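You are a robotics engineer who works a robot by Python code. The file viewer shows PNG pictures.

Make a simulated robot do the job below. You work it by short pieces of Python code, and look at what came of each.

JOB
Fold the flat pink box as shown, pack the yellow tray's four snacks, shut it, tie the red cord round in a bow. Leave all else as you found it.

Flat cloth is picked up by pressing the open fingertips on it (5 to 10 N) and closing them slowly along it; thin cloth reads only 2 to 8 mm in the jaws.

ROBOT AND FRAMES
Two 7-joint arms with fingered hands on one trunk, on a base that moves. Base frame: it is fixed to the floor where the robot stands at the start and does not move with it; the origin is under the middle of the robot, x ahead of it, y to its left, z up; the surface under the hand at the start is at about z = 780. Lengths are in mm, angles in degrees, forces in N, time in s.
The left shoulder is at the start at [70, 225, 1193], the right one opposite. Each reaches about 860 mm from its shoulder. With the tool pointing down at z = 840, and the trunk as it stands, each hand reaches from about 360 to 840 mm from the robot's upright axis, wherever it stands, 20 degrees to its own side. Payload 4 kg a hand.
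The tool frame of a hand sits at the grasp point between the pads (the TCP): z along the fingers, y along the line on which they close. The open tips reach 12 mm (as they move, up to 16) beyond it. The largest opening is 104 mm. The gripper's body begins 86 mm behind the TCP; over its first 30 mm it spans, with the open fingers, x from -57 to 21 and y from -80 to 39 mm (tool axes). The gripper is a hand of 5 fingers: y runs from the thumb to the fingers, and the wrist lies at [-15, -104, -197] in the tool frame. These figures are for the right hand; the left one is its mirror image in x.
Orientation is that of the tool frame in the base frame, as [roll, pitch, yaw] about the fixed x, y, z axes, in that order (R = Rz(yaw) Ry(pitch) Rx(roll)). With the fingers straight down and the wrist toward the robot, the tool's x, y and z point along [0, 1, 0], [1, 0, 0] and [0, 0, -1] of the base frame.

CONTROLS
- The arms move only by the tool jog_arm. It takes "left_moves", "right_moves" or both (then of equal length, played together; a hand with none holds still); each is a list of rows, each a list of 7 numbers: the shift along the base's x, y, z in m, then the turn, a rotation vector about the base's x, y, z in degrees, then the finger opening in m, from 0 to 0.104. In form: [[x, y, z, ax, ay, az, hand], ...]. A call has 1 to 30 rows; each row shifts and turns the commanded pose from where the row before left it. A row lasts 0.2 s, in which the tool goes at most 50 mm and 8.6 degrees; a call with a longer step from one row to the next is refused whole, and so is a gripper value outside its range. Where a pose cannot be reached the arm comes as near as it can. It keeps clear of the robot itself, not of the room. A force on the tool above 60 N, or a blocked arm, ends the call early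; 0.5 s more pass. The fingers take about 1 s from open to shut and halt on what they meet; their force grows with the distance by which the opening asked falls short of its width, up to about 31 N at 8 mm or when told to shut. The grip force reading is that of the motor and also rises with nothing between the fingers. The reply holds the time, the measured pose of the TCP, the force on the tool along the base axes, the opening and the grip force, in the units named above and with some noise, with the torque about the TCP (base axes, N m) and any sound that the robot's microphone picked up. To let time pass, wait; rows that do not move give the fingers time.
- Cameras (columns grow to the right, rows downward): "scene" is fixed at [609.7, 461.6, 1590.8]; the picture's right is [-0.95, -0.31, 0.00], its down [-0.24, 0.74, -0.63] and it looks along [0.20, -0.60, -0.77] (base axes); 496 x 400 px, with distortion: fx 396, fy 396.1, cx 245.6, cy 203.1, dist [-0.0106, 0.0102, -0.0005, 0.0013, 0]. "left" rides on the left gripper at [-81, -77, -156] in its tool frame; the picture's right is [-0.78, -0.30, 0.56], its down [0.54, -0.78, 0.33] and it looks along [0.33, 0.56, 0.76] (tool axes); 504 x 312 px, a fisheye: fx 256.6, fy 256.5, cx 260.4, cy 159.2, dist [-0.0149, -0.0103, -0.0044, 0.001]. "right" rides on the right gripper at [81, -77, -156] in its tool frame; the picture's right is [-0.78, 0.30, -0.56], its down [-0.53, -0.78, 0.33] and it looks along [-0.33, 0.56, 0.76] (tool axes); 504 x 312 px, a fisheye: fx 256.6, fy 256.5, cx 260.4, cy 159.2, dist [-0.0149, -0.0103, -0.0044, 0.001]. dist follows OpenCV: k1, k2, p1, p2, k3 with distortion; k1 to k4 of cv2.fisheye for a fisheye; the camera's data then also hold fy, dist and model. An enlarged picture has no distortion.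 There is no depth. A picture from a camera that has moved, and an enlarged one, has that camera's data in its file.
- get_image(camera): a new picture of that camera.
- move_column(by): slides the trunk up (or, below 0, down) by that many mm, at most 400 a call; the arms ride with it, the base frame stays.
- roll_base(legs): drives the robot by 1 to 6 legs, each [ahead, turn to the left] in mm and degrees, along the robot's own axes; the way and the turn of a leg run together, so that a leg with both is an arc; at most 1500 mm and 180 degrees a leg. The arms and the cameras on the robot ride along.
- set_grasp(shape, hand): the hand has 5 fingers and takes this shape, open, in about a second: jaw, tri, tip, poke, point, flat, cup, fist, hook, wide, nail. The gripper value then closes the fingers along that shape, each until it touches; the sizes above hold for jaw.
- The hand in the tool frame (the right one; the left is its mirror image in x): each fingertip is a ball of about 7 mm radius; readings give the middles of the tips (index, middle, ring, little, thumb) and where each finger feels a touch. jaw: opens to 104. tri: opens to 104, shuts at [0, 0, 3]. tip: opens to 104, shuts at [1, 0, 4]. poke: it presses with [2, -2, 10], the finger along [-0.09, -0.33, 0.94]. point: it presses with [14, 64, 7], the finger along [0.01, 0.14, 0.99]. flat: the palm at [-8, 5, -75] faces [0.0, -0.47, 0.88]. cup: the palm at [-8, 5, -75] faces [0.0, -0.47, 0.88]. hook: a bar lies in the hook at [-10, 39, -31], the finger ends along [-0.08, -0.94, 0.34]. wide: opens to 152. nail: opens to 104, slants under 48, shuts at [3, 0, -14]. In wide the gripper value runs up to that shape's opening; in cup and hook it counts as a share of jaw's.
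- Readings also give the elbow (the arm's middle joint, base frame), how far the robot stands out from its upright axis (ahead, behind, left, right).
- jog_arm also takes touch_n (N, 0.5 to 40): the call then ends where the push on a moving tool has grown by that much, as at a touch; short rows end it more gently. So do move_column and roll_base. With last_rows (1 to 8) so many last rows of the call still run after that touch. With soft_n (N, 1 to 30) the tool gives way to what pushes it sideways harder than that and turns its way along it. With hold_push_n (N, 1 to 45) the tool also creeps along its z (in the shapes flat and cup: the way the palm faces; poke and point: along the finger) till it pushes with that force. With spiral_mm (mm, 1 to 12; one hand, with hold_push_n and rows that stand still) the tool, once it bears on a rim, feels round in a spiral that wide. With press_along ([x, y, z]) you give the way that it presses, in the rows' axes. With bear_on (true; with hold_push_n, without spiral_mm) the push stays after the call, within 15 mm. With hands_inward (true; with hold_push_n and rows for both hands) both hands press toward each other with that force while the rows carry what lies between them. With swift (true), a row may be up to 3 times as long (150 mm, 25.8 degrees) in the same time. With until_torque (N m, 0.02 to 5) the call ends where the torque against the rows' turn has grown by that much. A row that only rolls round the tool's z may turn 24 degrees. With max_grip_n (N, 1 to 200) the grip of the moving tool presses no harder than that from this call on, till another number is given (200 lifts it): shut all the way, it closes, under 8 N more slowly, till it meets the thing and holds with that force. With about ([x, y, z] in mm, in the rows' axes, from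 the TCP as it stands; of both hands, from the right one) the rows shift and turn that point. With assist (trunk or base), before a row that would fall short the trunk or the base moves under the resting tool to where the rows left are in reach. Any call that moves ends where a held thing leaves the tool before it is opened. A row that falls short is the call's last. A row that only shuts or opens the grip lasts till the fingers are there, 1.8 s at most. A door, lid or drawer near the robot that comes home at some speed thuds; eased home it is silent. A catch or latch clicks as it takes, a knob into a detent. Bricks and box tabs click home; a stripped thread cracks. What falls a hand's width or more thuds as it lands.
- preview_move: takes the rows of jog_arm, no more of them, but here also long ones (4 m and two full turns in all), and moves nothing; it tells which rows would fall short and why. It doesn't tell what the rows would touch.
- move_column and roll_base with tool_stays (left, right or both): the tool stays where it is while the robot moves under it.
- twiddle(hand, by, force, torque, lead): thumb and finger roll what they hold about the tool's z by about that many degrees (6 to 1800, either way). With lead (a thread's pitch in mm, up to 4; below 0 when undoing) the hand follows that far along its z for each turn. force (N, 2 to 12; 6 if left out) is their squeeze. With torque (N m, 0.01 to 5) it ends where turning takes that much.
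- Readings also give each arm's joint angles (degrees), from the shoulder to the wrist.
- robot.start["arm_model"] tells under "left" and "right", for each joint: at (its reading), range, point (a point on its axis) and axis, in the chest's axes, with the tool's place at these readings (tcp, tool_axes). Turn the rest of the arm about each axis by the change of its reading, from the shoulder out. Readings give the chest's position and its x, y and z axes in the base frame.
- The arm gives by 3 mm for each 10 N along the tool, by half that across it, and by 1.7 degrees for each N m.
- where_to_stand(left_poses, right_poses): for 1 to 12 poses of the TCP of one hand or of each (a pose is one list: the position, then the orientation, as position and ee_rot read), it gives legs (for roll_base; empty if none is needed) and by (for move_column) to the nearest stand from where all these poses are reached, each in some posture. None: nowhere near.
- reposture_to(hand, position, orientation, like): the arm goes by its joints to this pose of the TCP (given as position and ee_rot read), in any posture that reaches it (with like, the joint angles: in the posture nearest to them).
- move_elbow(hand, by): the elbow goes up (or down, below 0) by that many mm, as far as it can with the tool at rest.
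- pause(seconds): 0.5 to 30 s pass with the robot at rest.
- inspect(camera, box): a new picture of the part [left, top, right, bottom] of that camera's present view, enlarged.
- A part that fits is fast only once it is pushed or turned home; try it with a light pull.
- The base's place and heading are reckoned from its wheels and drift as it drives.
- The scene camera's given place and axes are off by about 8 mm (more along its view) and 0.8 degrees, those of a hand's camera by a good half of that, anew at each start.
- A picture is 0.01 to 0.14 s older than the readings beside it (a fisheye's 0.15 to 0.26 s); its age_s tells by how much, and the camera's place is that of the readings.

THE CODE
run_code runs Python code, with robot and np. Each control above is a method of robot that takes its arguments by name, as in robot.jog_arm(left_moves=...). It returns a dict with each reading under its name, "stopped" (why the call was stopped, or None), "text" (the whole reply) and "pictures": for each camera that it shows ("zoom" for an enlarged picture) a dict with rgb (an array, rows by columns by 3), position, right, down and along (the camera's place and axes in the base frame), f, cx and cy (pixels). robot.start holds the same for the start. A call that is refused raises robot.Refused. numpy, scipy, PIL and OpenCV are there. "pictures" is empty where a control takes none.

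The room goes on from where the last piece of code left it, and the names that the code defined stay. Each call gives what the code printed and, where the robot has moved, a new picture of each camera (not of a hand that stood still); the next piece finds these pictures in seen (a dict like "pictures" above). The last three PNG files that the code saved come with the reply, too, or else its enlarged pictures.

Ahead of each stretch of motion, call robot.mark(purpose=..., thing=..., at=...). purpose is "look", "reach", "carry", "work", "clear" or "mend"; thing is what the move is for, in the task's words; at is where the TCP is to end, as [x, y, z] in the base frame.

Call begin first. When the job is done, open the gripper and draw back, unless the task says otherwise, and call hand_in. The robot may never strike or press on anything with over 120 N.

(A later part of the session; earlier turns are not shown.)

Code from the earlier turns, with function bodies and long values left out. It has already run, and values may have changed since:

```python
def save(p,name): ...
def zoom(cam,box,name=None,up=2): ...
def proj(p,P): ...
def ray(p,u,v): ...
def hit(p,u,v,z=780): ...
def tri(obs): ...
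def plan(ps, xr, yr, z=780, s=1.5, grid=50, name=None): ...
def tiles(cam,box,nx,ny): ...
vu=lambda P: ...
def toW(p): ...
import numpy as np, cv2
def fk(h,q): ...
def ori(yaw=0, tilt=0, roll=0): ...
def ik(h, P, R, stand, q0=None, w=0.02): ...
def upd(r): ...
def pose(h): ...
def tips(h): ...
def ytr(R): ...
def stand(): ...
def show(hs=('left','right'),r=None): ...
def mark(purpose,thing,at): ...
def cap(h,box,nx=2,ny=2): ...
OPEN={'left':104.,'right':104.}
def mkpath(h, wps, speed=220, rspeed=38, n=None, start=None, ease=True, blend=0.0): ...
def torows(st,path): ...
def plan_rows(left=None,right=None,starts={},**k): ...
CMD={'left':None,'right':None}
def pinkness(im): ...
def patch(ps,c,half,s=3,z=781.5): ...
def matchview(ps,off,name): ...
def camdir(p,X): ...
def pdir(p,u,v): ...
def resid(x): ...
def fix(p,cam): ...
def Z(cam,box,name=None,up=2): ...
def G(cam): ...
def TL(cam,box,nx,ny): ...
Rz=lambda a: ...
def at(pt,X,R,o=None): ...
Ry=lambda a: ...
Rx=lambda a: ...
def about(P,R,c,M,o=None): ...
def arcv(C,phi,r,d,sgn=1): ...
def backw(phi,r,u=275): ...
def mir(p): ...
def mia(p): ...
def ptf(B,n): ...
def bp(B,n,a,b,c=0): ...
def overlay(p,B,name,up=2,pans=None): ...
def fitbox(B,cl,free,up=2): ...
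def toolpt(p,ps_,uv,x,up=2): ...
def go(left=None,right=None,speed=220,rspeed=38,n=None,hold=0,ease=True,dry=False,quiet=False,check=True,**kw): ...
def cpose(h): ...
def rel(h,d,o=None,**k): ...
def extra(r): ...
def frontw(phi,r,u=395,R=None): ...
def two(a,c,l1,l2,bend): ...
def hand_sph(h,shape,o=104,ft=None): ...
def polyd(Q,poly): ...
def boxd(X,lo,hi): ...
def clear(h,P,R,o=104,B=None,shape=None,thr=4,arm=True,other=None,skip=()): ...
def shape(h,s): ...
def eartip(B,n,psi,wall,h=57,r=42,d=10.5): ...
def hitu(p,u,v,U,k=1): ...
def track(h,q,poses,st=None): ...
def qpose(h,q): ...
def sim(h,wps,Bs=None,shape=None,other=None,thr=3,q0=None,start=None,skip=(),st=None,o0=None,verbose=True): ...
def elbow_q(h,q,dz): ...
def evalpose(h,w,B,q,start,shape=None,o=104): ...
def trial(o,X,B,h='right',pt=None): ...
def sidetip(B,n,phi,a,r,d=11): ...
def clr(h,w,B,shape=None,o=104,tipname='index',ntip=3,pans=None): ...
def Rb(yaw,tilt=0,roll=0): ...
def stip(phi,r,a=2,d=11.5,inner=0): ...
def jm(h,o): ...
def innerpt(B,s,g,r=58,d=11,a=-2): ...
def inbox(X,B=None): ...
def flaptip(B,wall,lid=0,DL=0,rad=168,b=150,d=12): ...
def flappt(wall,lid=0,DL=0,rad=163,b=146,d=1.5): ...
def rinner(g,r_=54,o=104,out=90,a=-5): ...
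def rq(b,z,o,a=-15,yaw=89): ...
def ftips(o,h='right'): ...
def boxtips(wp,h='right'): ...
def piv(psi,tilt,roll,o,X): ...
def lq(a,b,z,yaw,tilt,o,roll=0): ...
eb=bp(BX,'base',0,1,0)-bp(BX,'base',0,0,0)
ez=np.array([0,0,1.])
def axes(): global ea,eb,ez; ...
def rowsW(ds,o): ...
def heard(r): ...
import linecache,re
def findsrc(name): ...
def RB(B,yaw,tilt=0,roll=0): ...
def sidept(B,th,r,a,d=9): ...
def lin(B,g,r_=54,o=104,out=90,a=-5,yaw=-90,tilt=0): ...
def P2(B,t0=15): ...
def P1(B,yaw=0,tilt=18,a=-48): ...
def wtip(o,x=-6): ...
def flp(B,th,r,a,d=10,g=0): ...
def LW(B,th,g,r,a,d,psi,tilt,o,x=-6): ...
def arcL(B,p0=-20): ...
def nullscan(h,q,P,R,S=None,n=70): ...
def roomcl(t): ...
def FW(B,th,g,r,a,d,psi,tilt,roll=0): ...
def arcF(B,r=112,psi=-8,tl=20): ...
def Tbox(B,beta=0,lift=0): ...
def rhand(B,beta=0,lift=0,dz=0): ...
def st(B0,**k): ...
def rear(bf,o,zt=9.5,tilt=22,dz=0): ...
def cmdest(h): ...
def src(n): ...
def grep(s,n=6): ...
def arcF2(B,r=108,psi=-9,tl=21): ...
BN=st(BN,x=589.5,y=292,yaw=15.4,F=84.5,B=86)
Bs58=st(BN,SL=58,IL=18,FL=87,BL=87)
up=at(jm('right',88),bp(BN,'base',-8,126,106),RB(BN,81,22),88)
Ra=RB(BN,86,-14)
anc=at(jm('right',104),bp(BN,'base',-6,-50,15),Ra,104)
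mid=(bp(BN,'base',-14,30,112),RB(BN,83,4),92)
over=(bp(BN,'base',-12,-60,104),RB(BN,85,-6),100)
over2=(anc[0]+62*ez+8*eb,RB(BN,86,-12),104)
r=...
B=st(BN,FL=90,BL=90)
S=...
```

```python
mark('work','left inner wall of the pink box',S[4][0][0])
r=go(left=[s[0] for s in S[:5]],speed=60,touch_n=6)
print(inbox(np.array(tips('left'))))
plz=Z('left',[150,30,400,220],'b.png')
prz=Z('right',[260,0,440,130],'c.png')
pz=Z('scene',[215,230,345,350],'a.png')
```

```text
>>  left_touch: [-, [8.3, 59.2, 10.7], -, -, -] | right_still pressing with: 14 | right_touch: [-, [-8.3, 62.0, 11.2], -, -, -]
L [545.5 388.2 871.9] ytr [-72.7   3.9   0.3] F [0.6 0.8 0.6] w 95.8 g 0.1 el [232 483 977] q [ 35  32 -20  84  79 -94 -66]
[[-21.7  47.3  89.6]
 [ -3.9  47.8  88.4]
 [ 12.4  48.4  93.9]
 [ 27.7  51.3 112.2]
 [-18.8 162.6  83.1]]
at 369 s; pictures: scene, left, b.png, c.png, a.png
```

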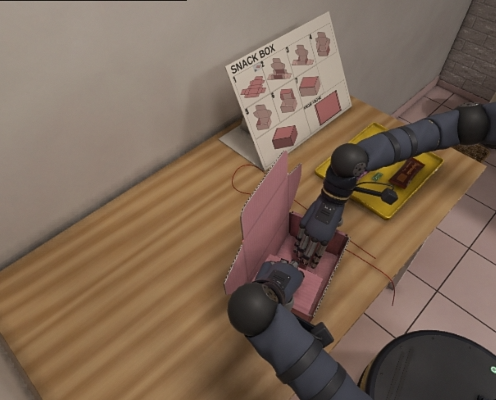

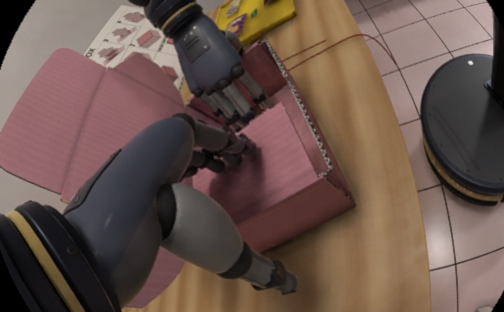

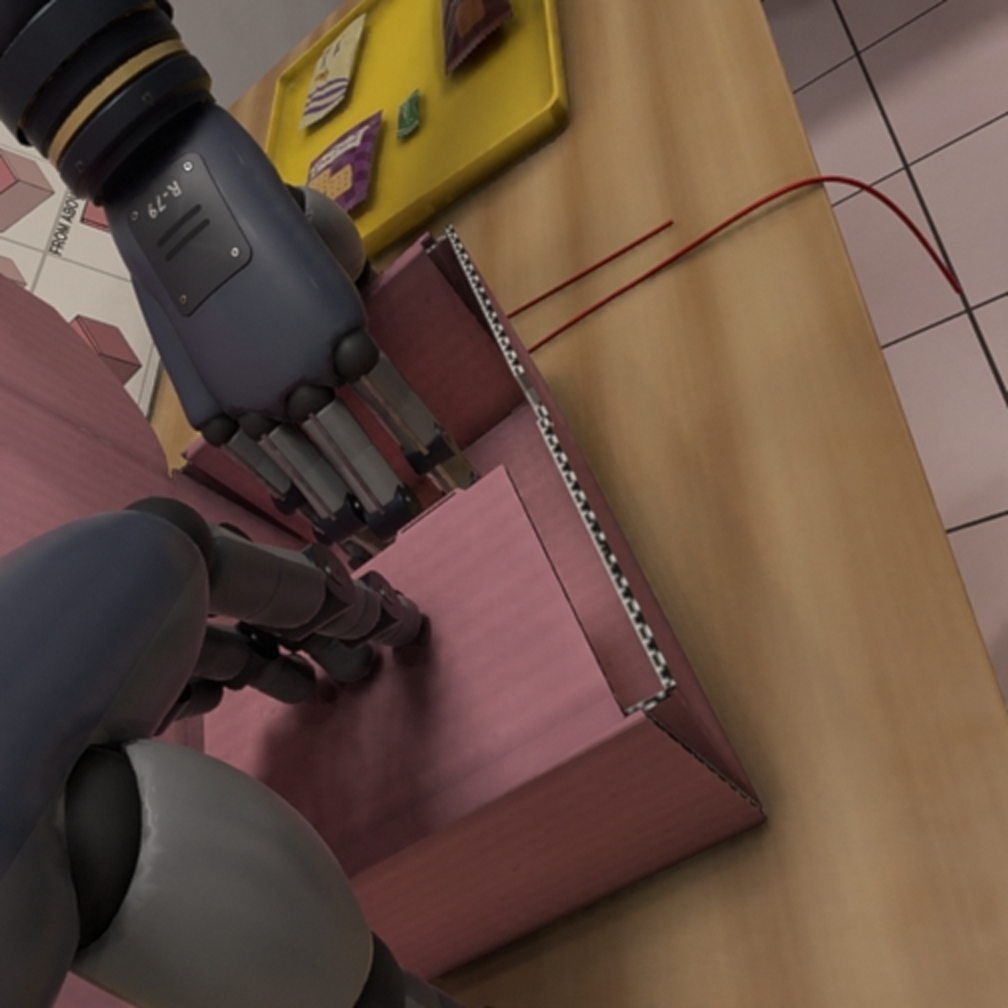

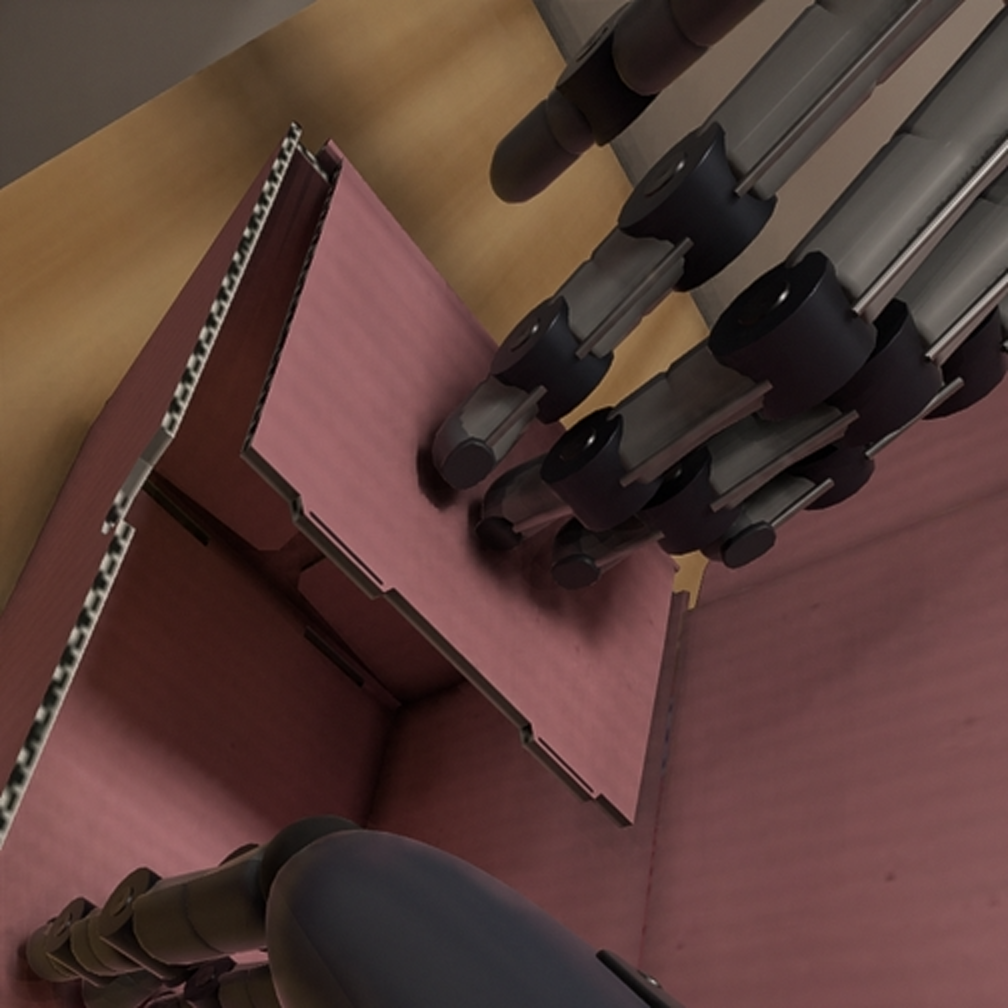

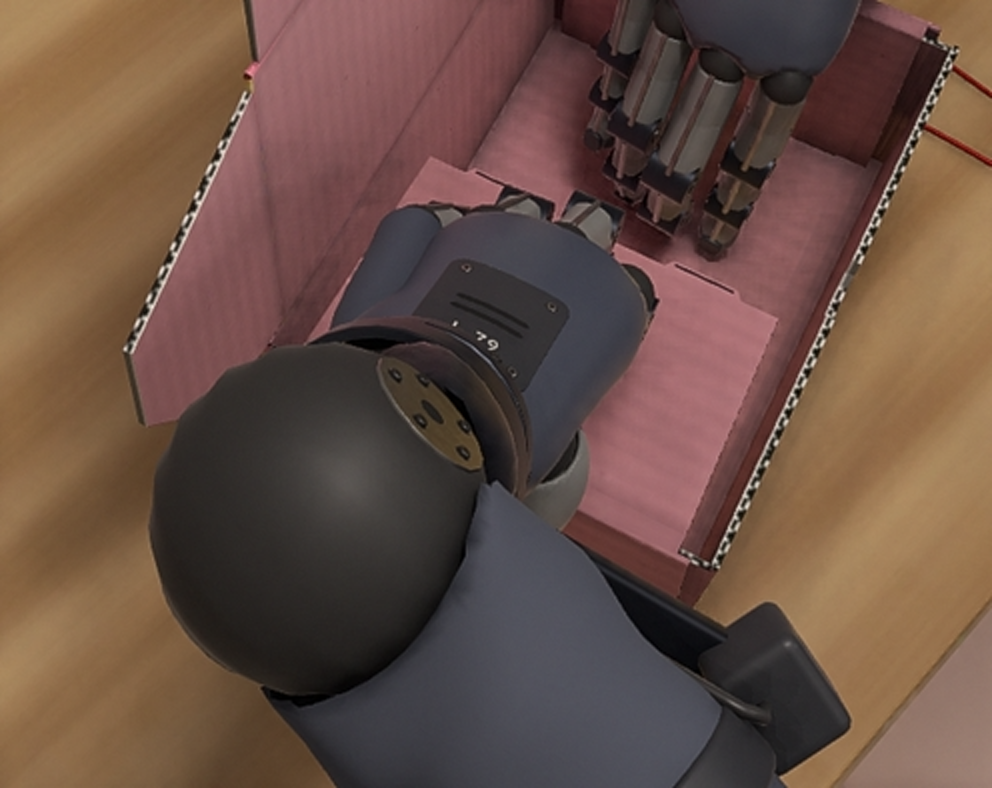

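```python
mark('work','left inner wall of the pink box',S[8][0][0])
r=go(left=[s[0] for s in S[5:7]],speed=60,touch_n=8)
print(inbox(np.array(tips('left'))))
plz=Z('left',[150,30,400,220],'b.png')
prz=Z('right',[260,0,440,130],'c.png')
```

```text
>>  left_touch: [-, [11.2, 40.1, 7.3], -, -, -] | right_still pressing with: 14 | right_touch: [-, [-7.3, 62.1, 12.6], -, -, -]
L [548.2 384.6 834.3] ytr [-74.2   2.    0.1] F [ 0.2 -1.1  2.2] w 81.0 g 5.1 el [229 479 970] q [ 34  31 -22  80  76 -92 -70]
[[-21.   52.1  47.8]
 [ -4.2  56.3  49.8]
 [ 12.1  57.9  52.6]
 [ 27.9  56.9  66.5]
 [-16.3 143.1  45.9]]
at 372 s; pictures: scene, left, b.png, c.png
```

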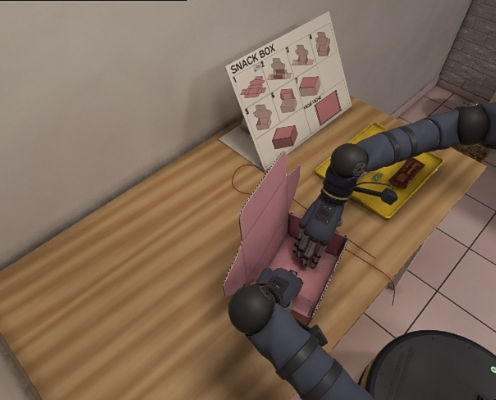

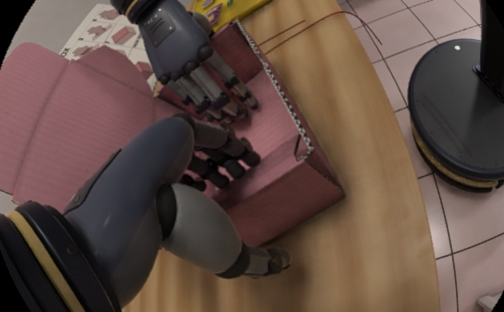

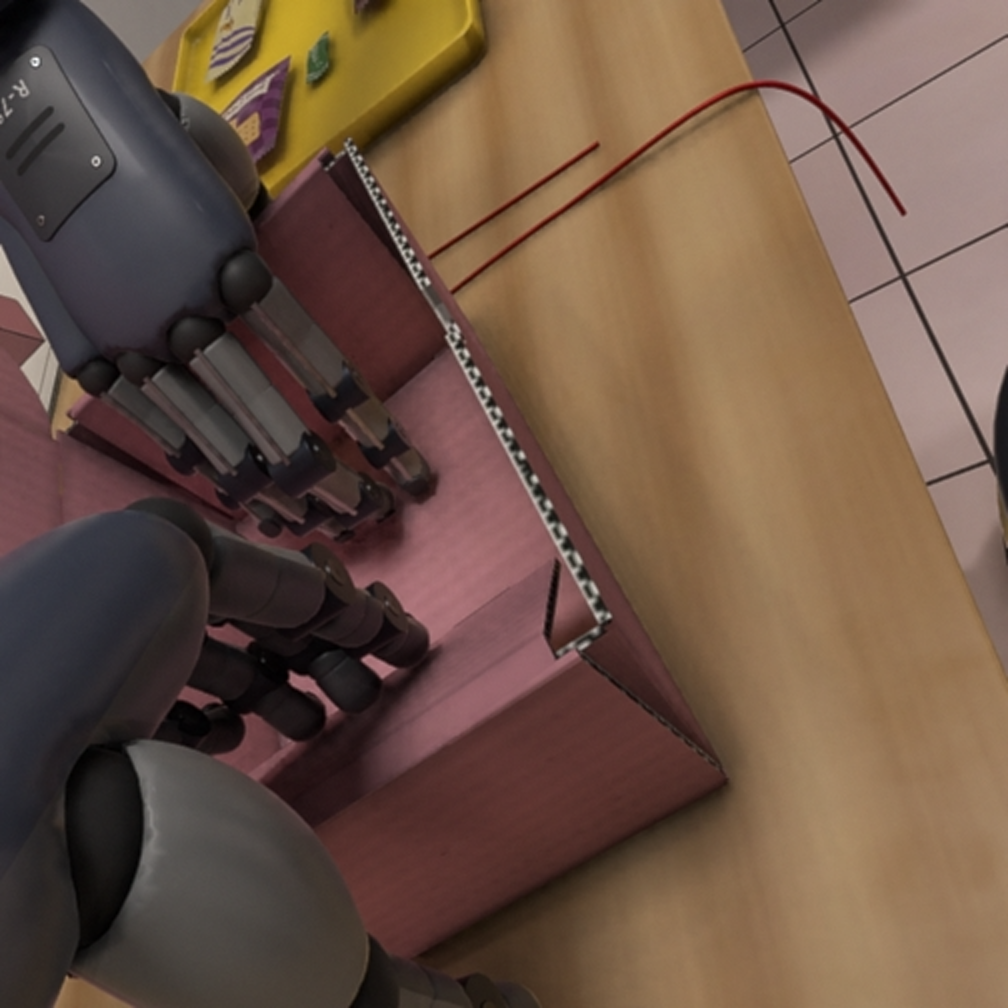

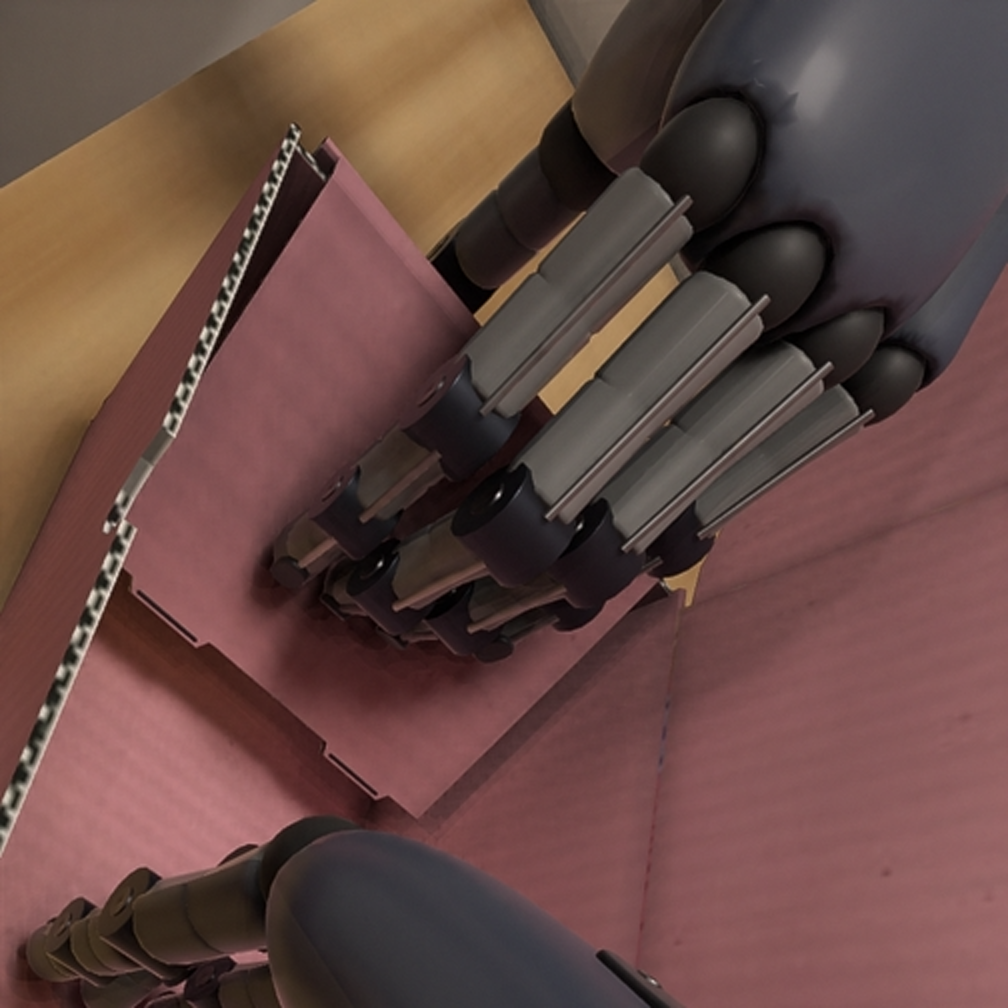

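```python
w7=lin(B,160,55,44,90,-4,-90,2); w7=(w7[0]+6*eb,w7[1],44)
r=go(left=[w7],speed=30,touch_n=8,hold=2)
print(inbox(np.array(tips('left'))))
plz=Z('left',[150,30,400,220],'b.png')
prz=Z('right',[260,0,440,130],'c.png')
```

```text
>>  left_touch: [[-5.8, 23.8, 6.6], [11.0, 24.1, 4.6], -, -, -] | right_still pressing with: 14 | right_touch: [-, [-9.0, 64.3, 11.1], -, -, -] | Lmean [ 0.26 -2.19  1.23] | Rmean [ 0.03  0.84 13.12]
L [545.9 396.2 823.2] ytr [-74.3   1.8   0. ] F [ 1.  -1.6  1.1] w 43.6 g 0.1 el [224 475 968] q [ 34  31 -22  79  76 -92 -73]
[[-20.   81.7  36.9]
 [ -3.6  82.1  37.5]
 [ 12.7  81.9  40.7]
 [ 29.1  82.2  52.7]
 [-14.  141.8  36.8]]
at 374 s; pictures: scene, left, b.png, c.png
```

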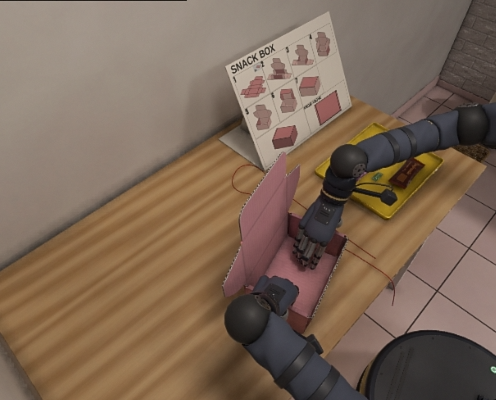

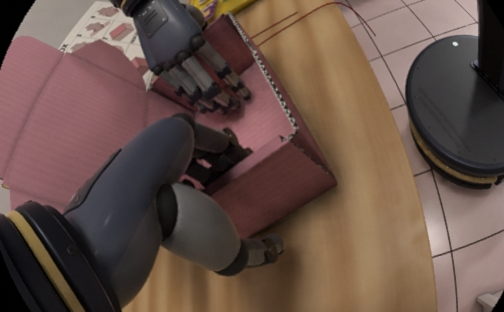

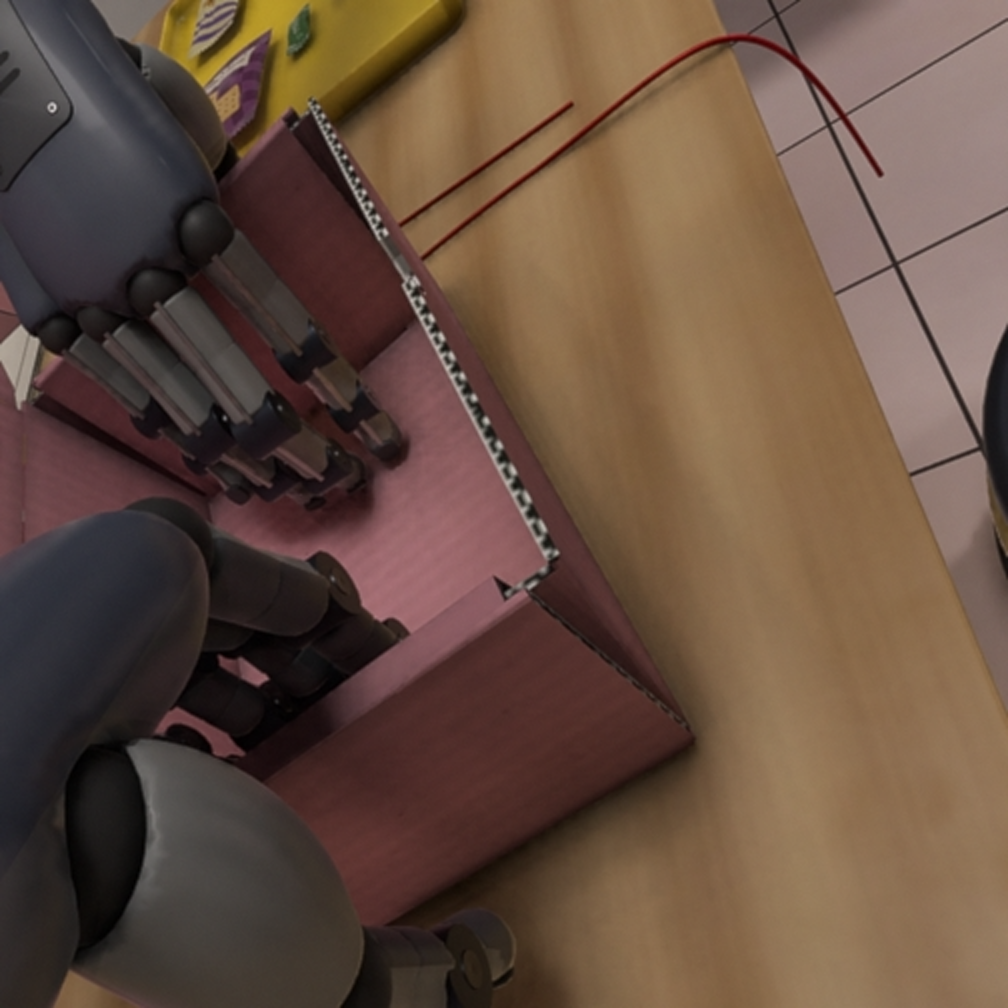

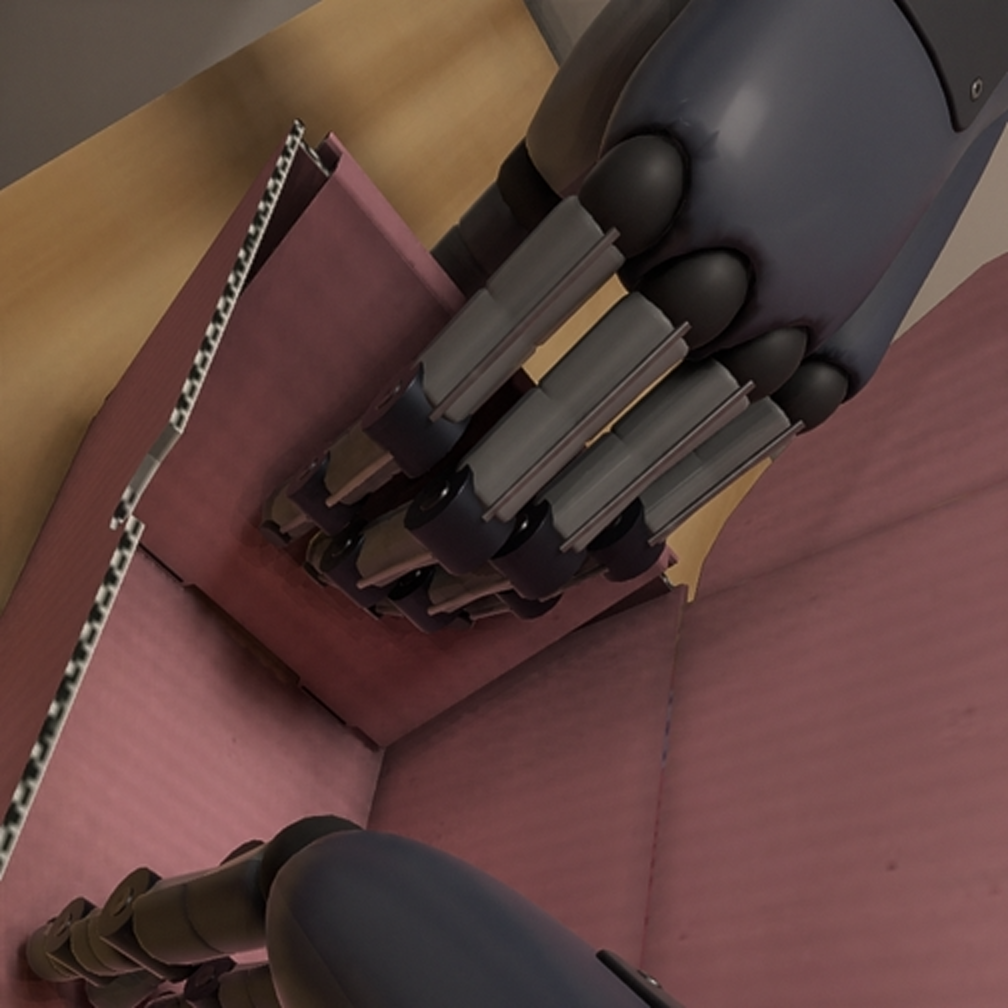

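```python
wa=(bp(BN,'base',-16,110,34),RB(BN,-90,4,-3),26)
wb=(bp(BN,'base',-18,104.5,28),RB(BN,-90,8,-7),4)
sim('left',[wa,wb],st(BN,SL=90,IL=180,FL=90,BL=90),'jaw',thr=2)
r=go(left=[wa,wb],n=8,hold=3,max_grip_n=9)
print(inbox(np.array(tips('left'))))
plz=Z('left',[150,30,400,220],'b.png')
prz=Z('right',[260,0,440,130],'c.png')
```

```text
0 [545 394 817] q [ 35  30 -22  74  78 -93 -74] el [232 473 969]  little-BL -3, little-SL -1, little-TL -6, index-IL 1, middle-IL 1, little-IL -10
  1 [544 388 811] q [ 36  29 -22  68  81 -95 -76] el [241 467 969]  thumb-FL -2, thumb-SL -4, index-IL -4, middle-IL -4, ring-IL -3, little-IL -3
  >>  left_touch: [[-5.0, 17.8, 4.2], [10.9, 17.9, 5.0], -, [43.0, 16.1, -12.4], [-0.6, -6.1, 0.5]] | right_still pressing with: 14 | right_touch: [-, [-9.1, 63.5, 10.5], -, -, -] | Lmean [ 1.69 -3.33  1.43] | Rmean [ 0.49  3.42 12.66]
L [544.5 386.9 811.6] ytr [-74.6   7.8  -6.9] F [ 2.3 -3.8  1. ] w 29.1 g 9.2 el [245 468 968] q [ 36  29 -22  69  81 -94 -75]
[[-23.5  79.8  28.7]
 [ -7.8  79.8  26.1]
 [  9.3  79.3  28.4]
 [ 26.4  84.9  37.6]
 [-20.  116.1  25.9]]
at 376 s; pictures: scene, left, b.png, c.png
```

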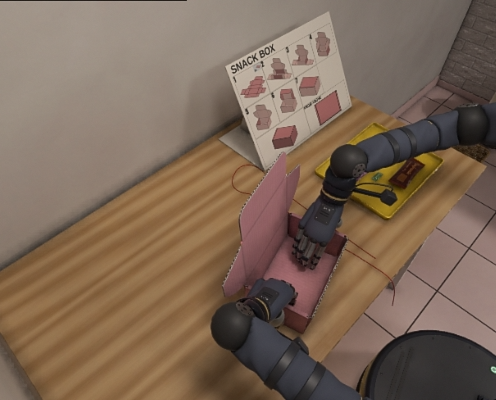

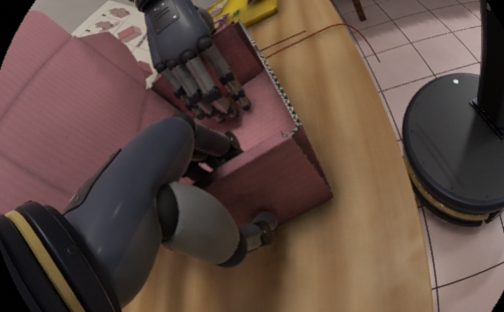

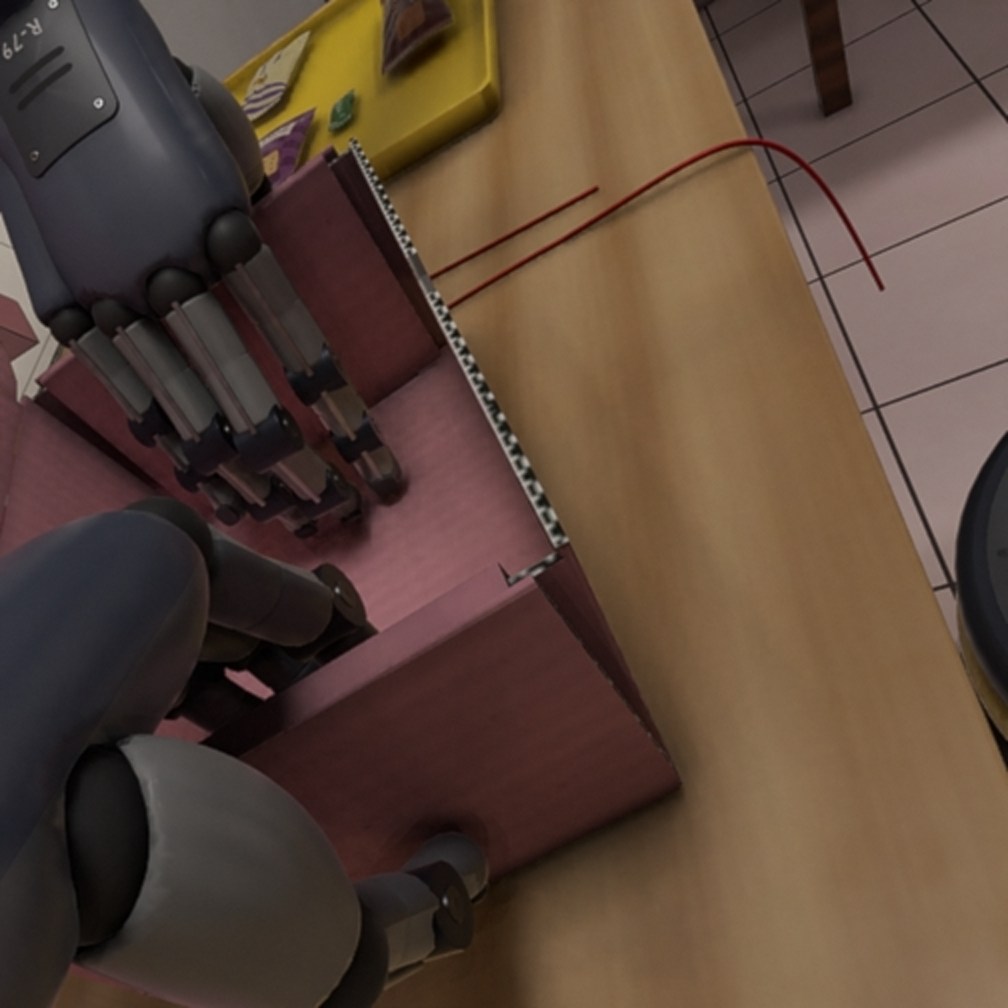

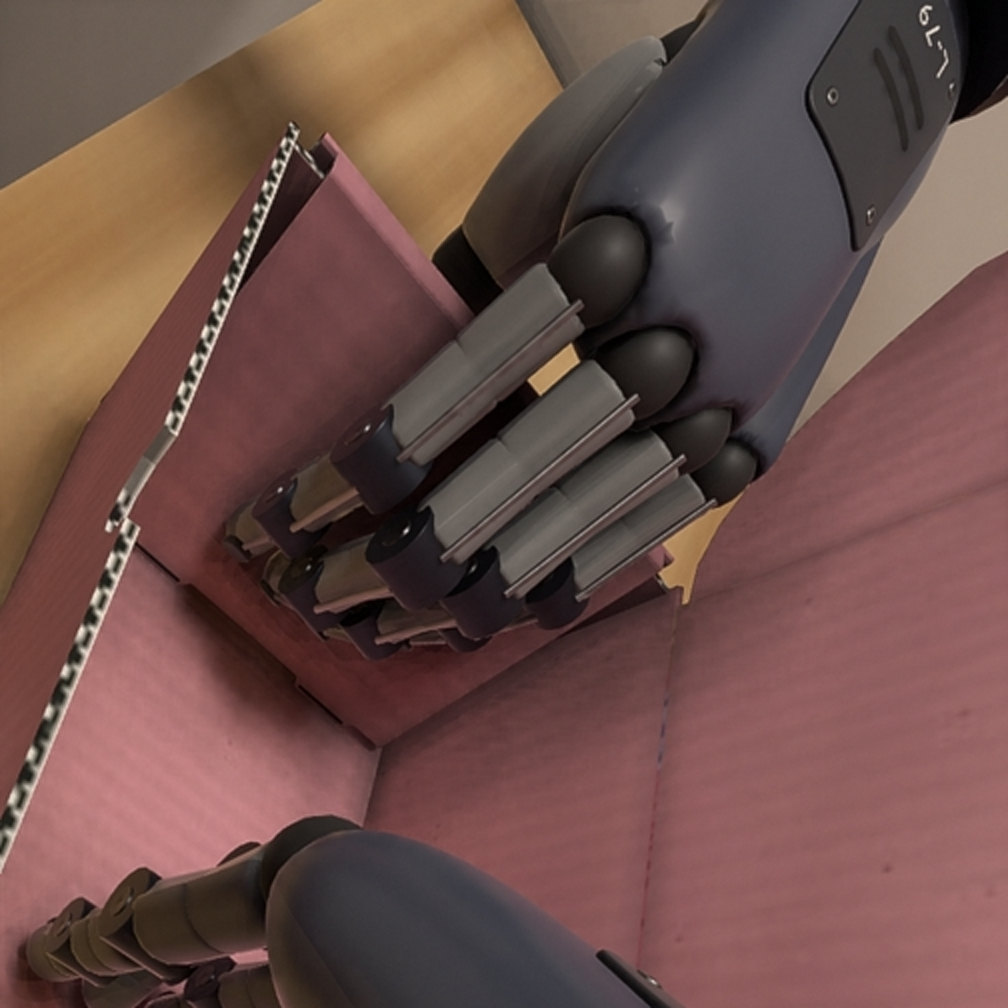

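```python
z1=Z('left',[265,110,325,160],'a.png')
z2=Z('right',[300,5,345,50],'b.png')
z3=Z('right',[275,55,345,110],'c.png')
```

```text
at 376 s; pictures: a.png, b.png, c.png
```

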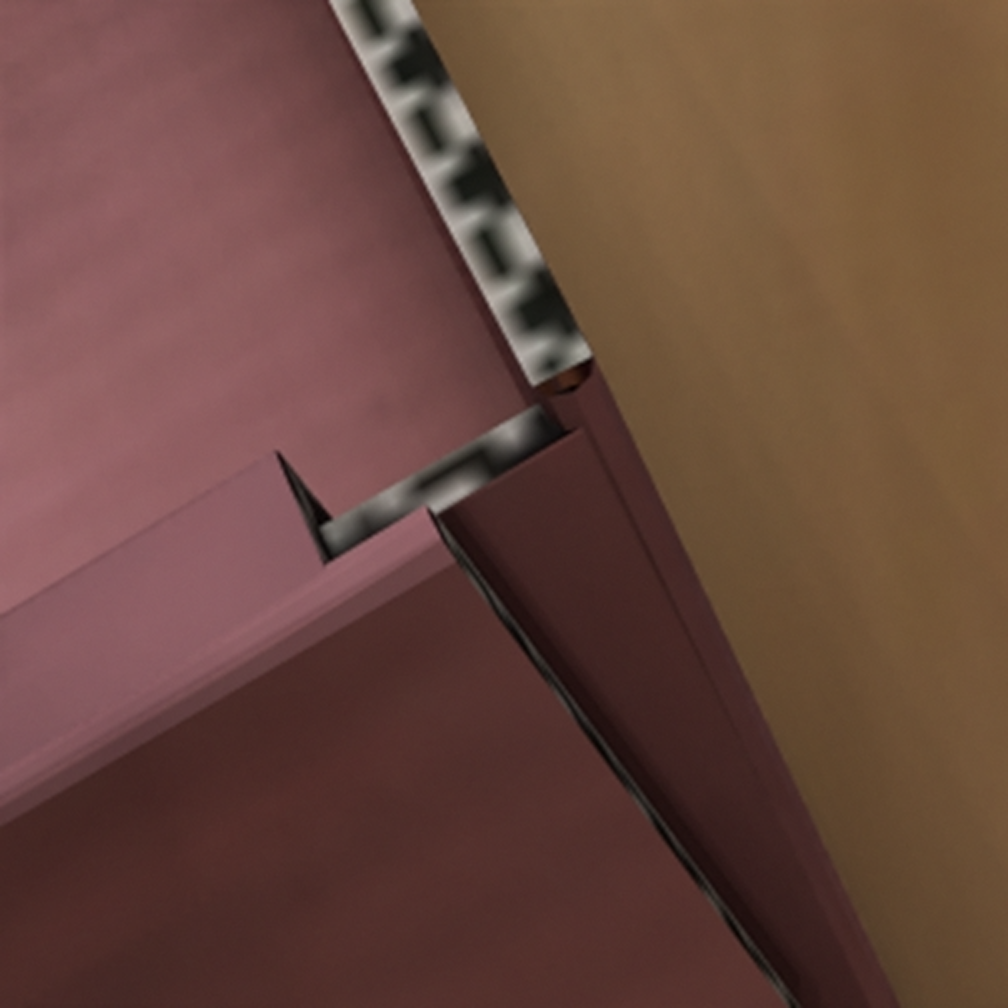

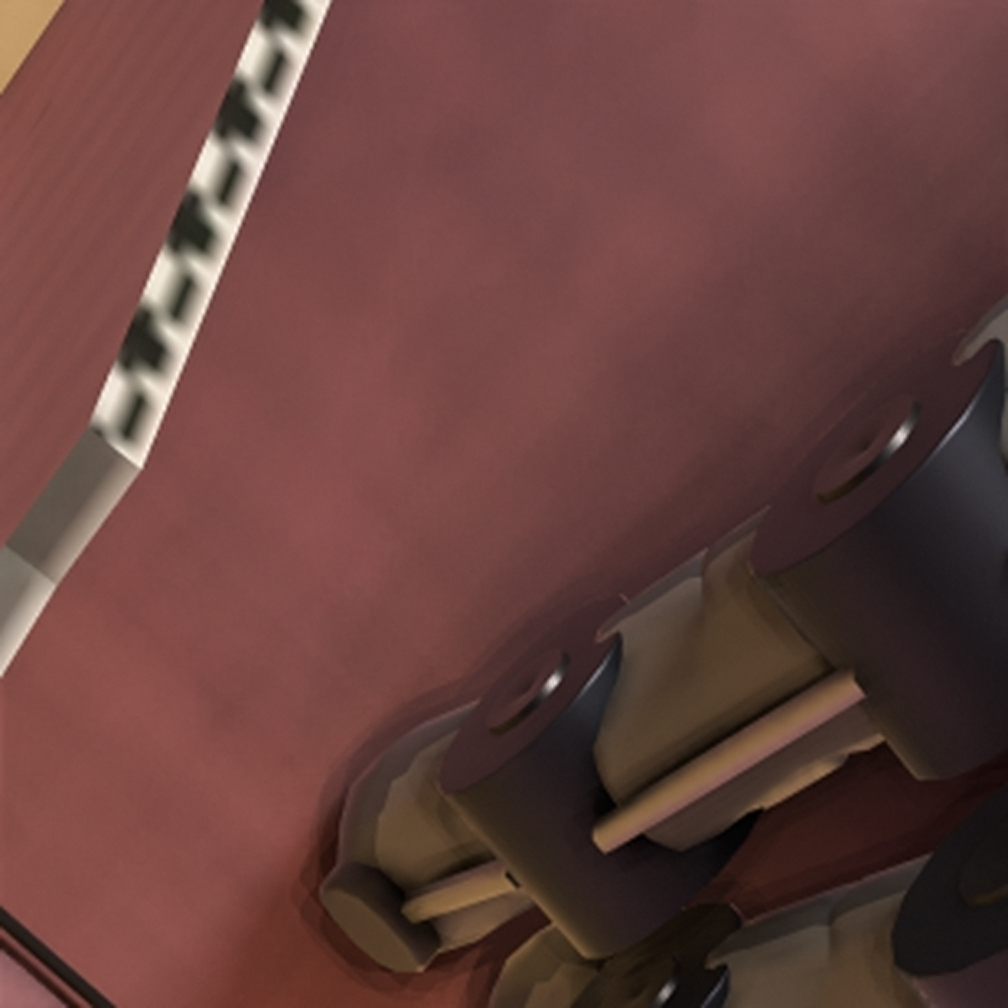

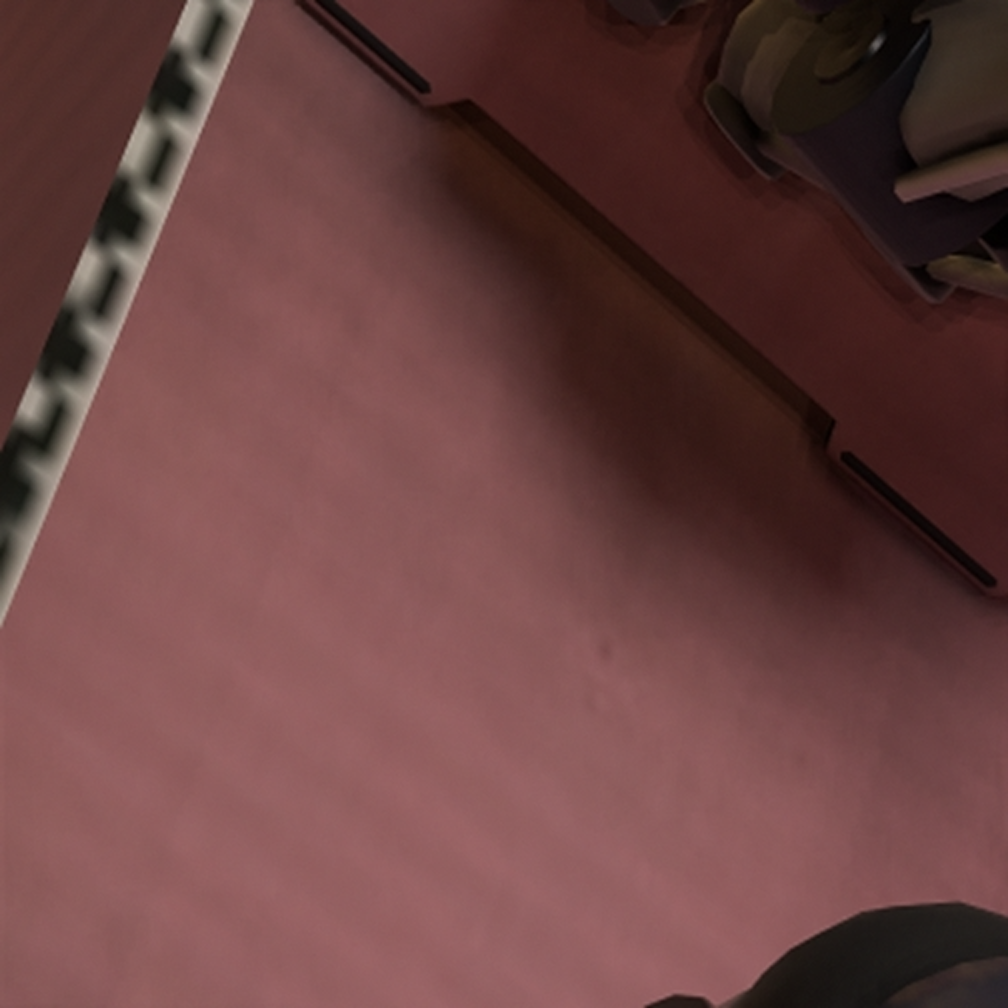

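```python
r=upd(robot.jog_arm(left_moves=rowsW([0.7*eb,0.7*eb,0.6*eb,0*eb,0*eb,0*eb],0),max_grip_n=22)); extra(r); OPEN['left']=0; CMD['left']=None; show()
print(inbox(np.array(tips('left'))))
z1=Z('left',[215,80,345,210],'a.png')
prz=Z('right',[260,0,440,130],'c.png')
```

```text
>>  left_touch: [[-6.4, 9.3, 1.8], [11.4, 9.6, 1.9], -, [42.2, 9.8, -13.0], [-1.0, -0.3, 0.4]] | right_still pressing with: 14 | right_touch: [-, [-8.9, 61.1, 10.7], -, -, -] | Lmean [ 0.82 -0.71  1.16] | Rmean [ 0.41  4.04 12.68]
L [542.8 391.  809.5] ytr [-74.3   7.6  -6.8] F [0.3 1.9 1.2] w 15.4 g 21.9 el [239 470 967] q [ 36  29 -22  69  81 -95 -75]
R [596.2 188.8 806.4] ytr [101.2 -12.   -0.7] F [-0.2  2.6 11.9] w 102.8 g 0.0 el [ 502 -154 1022] q [  56   16  -70   77 -111   70  148]
[[-24.6  93.3  25.9]
 [ -7.7  93.1  24.2]
 [  8.4  92.6  26. ]
 [ 24.4  93.5  35.2]
 [-19.8 113.   25.9]]
at 378 s; pictures: scene, left, a.png, c.png
```

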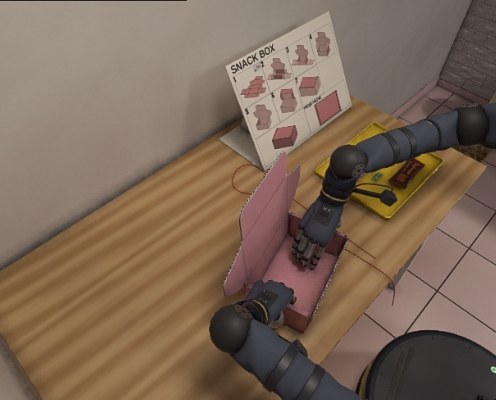

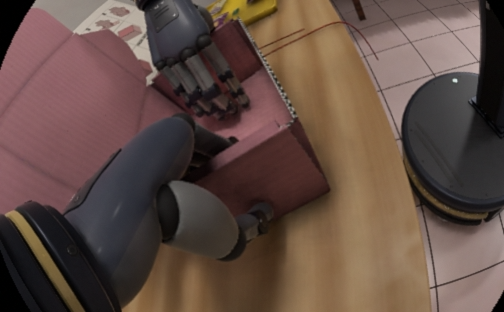

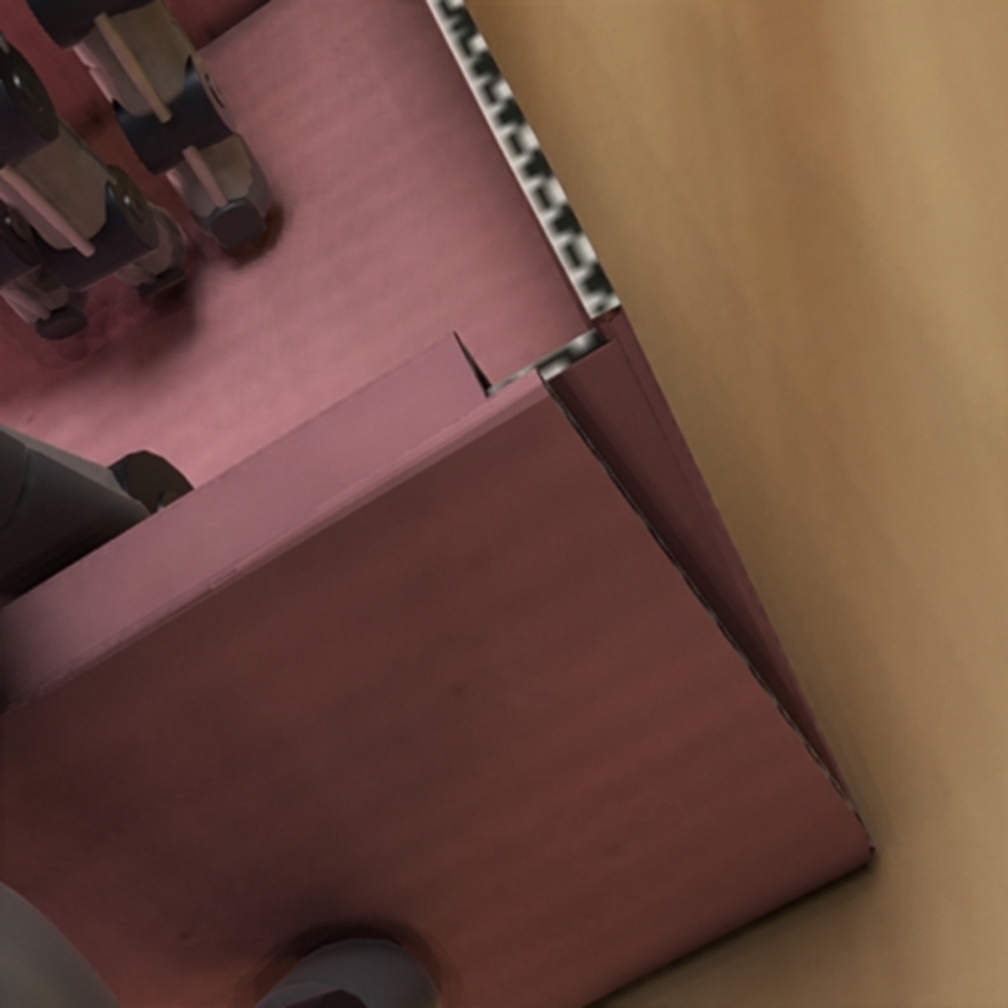

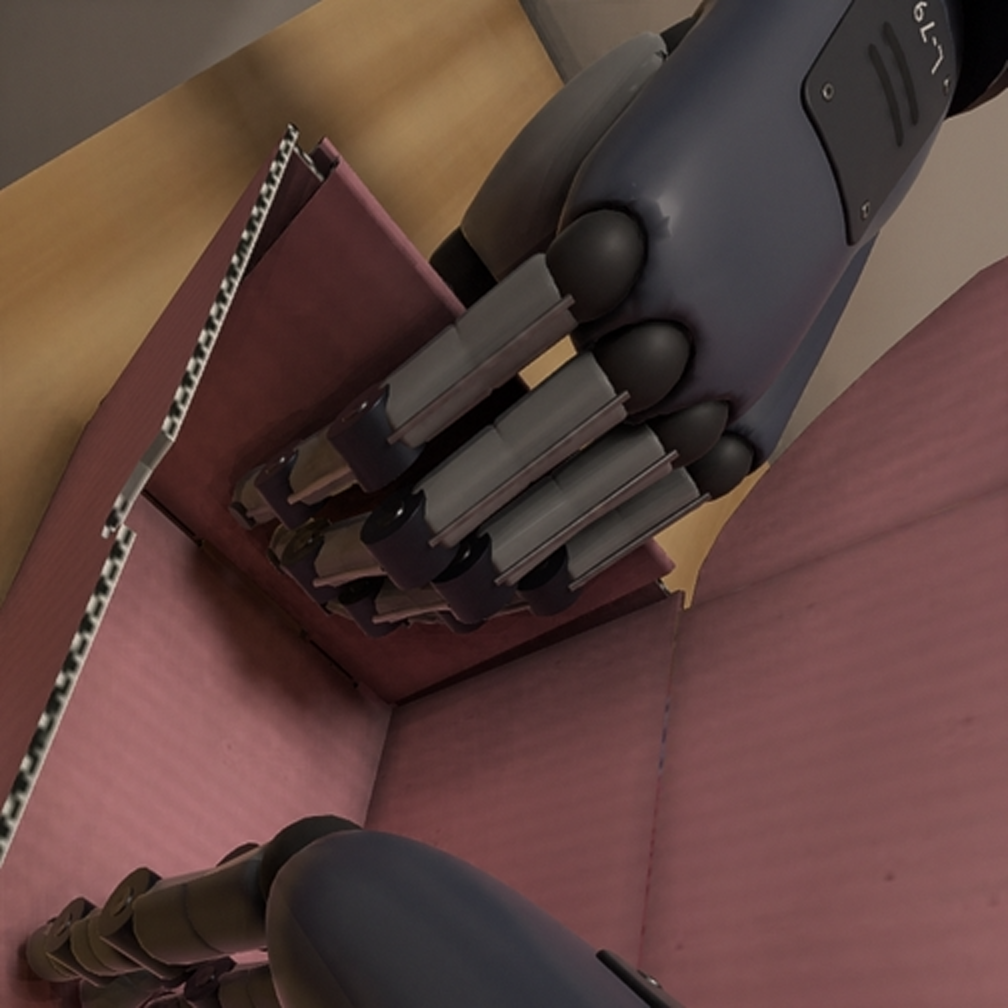

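```python
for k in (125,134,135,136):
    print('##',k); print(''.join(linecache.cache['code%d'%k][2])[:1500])
z3=Z('right',[280,65,340,125],'c.png')
```

```text
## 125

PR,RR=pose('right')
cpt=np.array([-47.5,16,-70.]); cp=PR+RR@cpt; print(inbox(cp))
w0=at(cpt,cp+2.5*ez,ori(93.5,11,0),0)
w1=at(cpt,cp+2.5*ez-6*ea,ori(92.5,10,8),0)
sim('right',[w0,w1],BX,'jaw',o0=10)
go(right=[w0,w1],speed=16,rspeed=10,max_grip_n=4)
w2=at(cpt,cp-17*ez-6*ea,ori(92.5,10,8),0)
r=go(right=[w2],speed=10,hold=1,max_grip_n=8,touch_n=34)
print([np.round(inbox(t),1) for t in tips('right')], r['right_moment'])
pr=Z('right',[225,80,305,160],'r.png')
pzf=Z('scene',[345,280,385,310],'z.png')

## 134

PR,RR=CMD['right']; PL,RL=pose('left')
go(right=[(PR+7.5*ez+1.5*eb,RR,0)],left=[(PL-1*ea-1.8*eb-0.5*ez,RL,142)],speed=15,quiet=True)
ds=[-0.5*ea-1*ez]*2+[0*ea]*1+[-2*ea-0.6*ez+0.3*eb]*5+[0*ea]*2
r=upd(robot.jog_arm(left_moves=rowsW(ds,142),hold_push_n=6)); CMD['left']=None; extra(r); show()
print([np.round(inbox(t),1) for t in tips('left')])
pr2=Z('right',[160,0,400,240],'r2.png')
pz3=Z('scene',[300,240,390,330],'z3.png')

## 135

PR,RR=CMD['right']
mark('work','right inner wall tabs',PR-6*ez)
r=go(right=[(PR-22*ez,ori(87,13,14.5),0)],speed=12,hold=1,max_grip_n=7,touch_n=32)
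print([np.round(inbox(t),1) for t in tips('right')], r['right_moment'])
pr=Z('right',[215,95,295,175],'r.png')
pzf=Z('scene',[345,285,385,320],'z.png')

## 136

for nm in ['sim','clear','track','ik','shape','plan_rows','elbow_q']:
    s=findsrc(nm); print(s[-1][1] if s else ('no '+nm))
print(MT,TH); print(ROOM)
at 378 s; pictures: c.png
```

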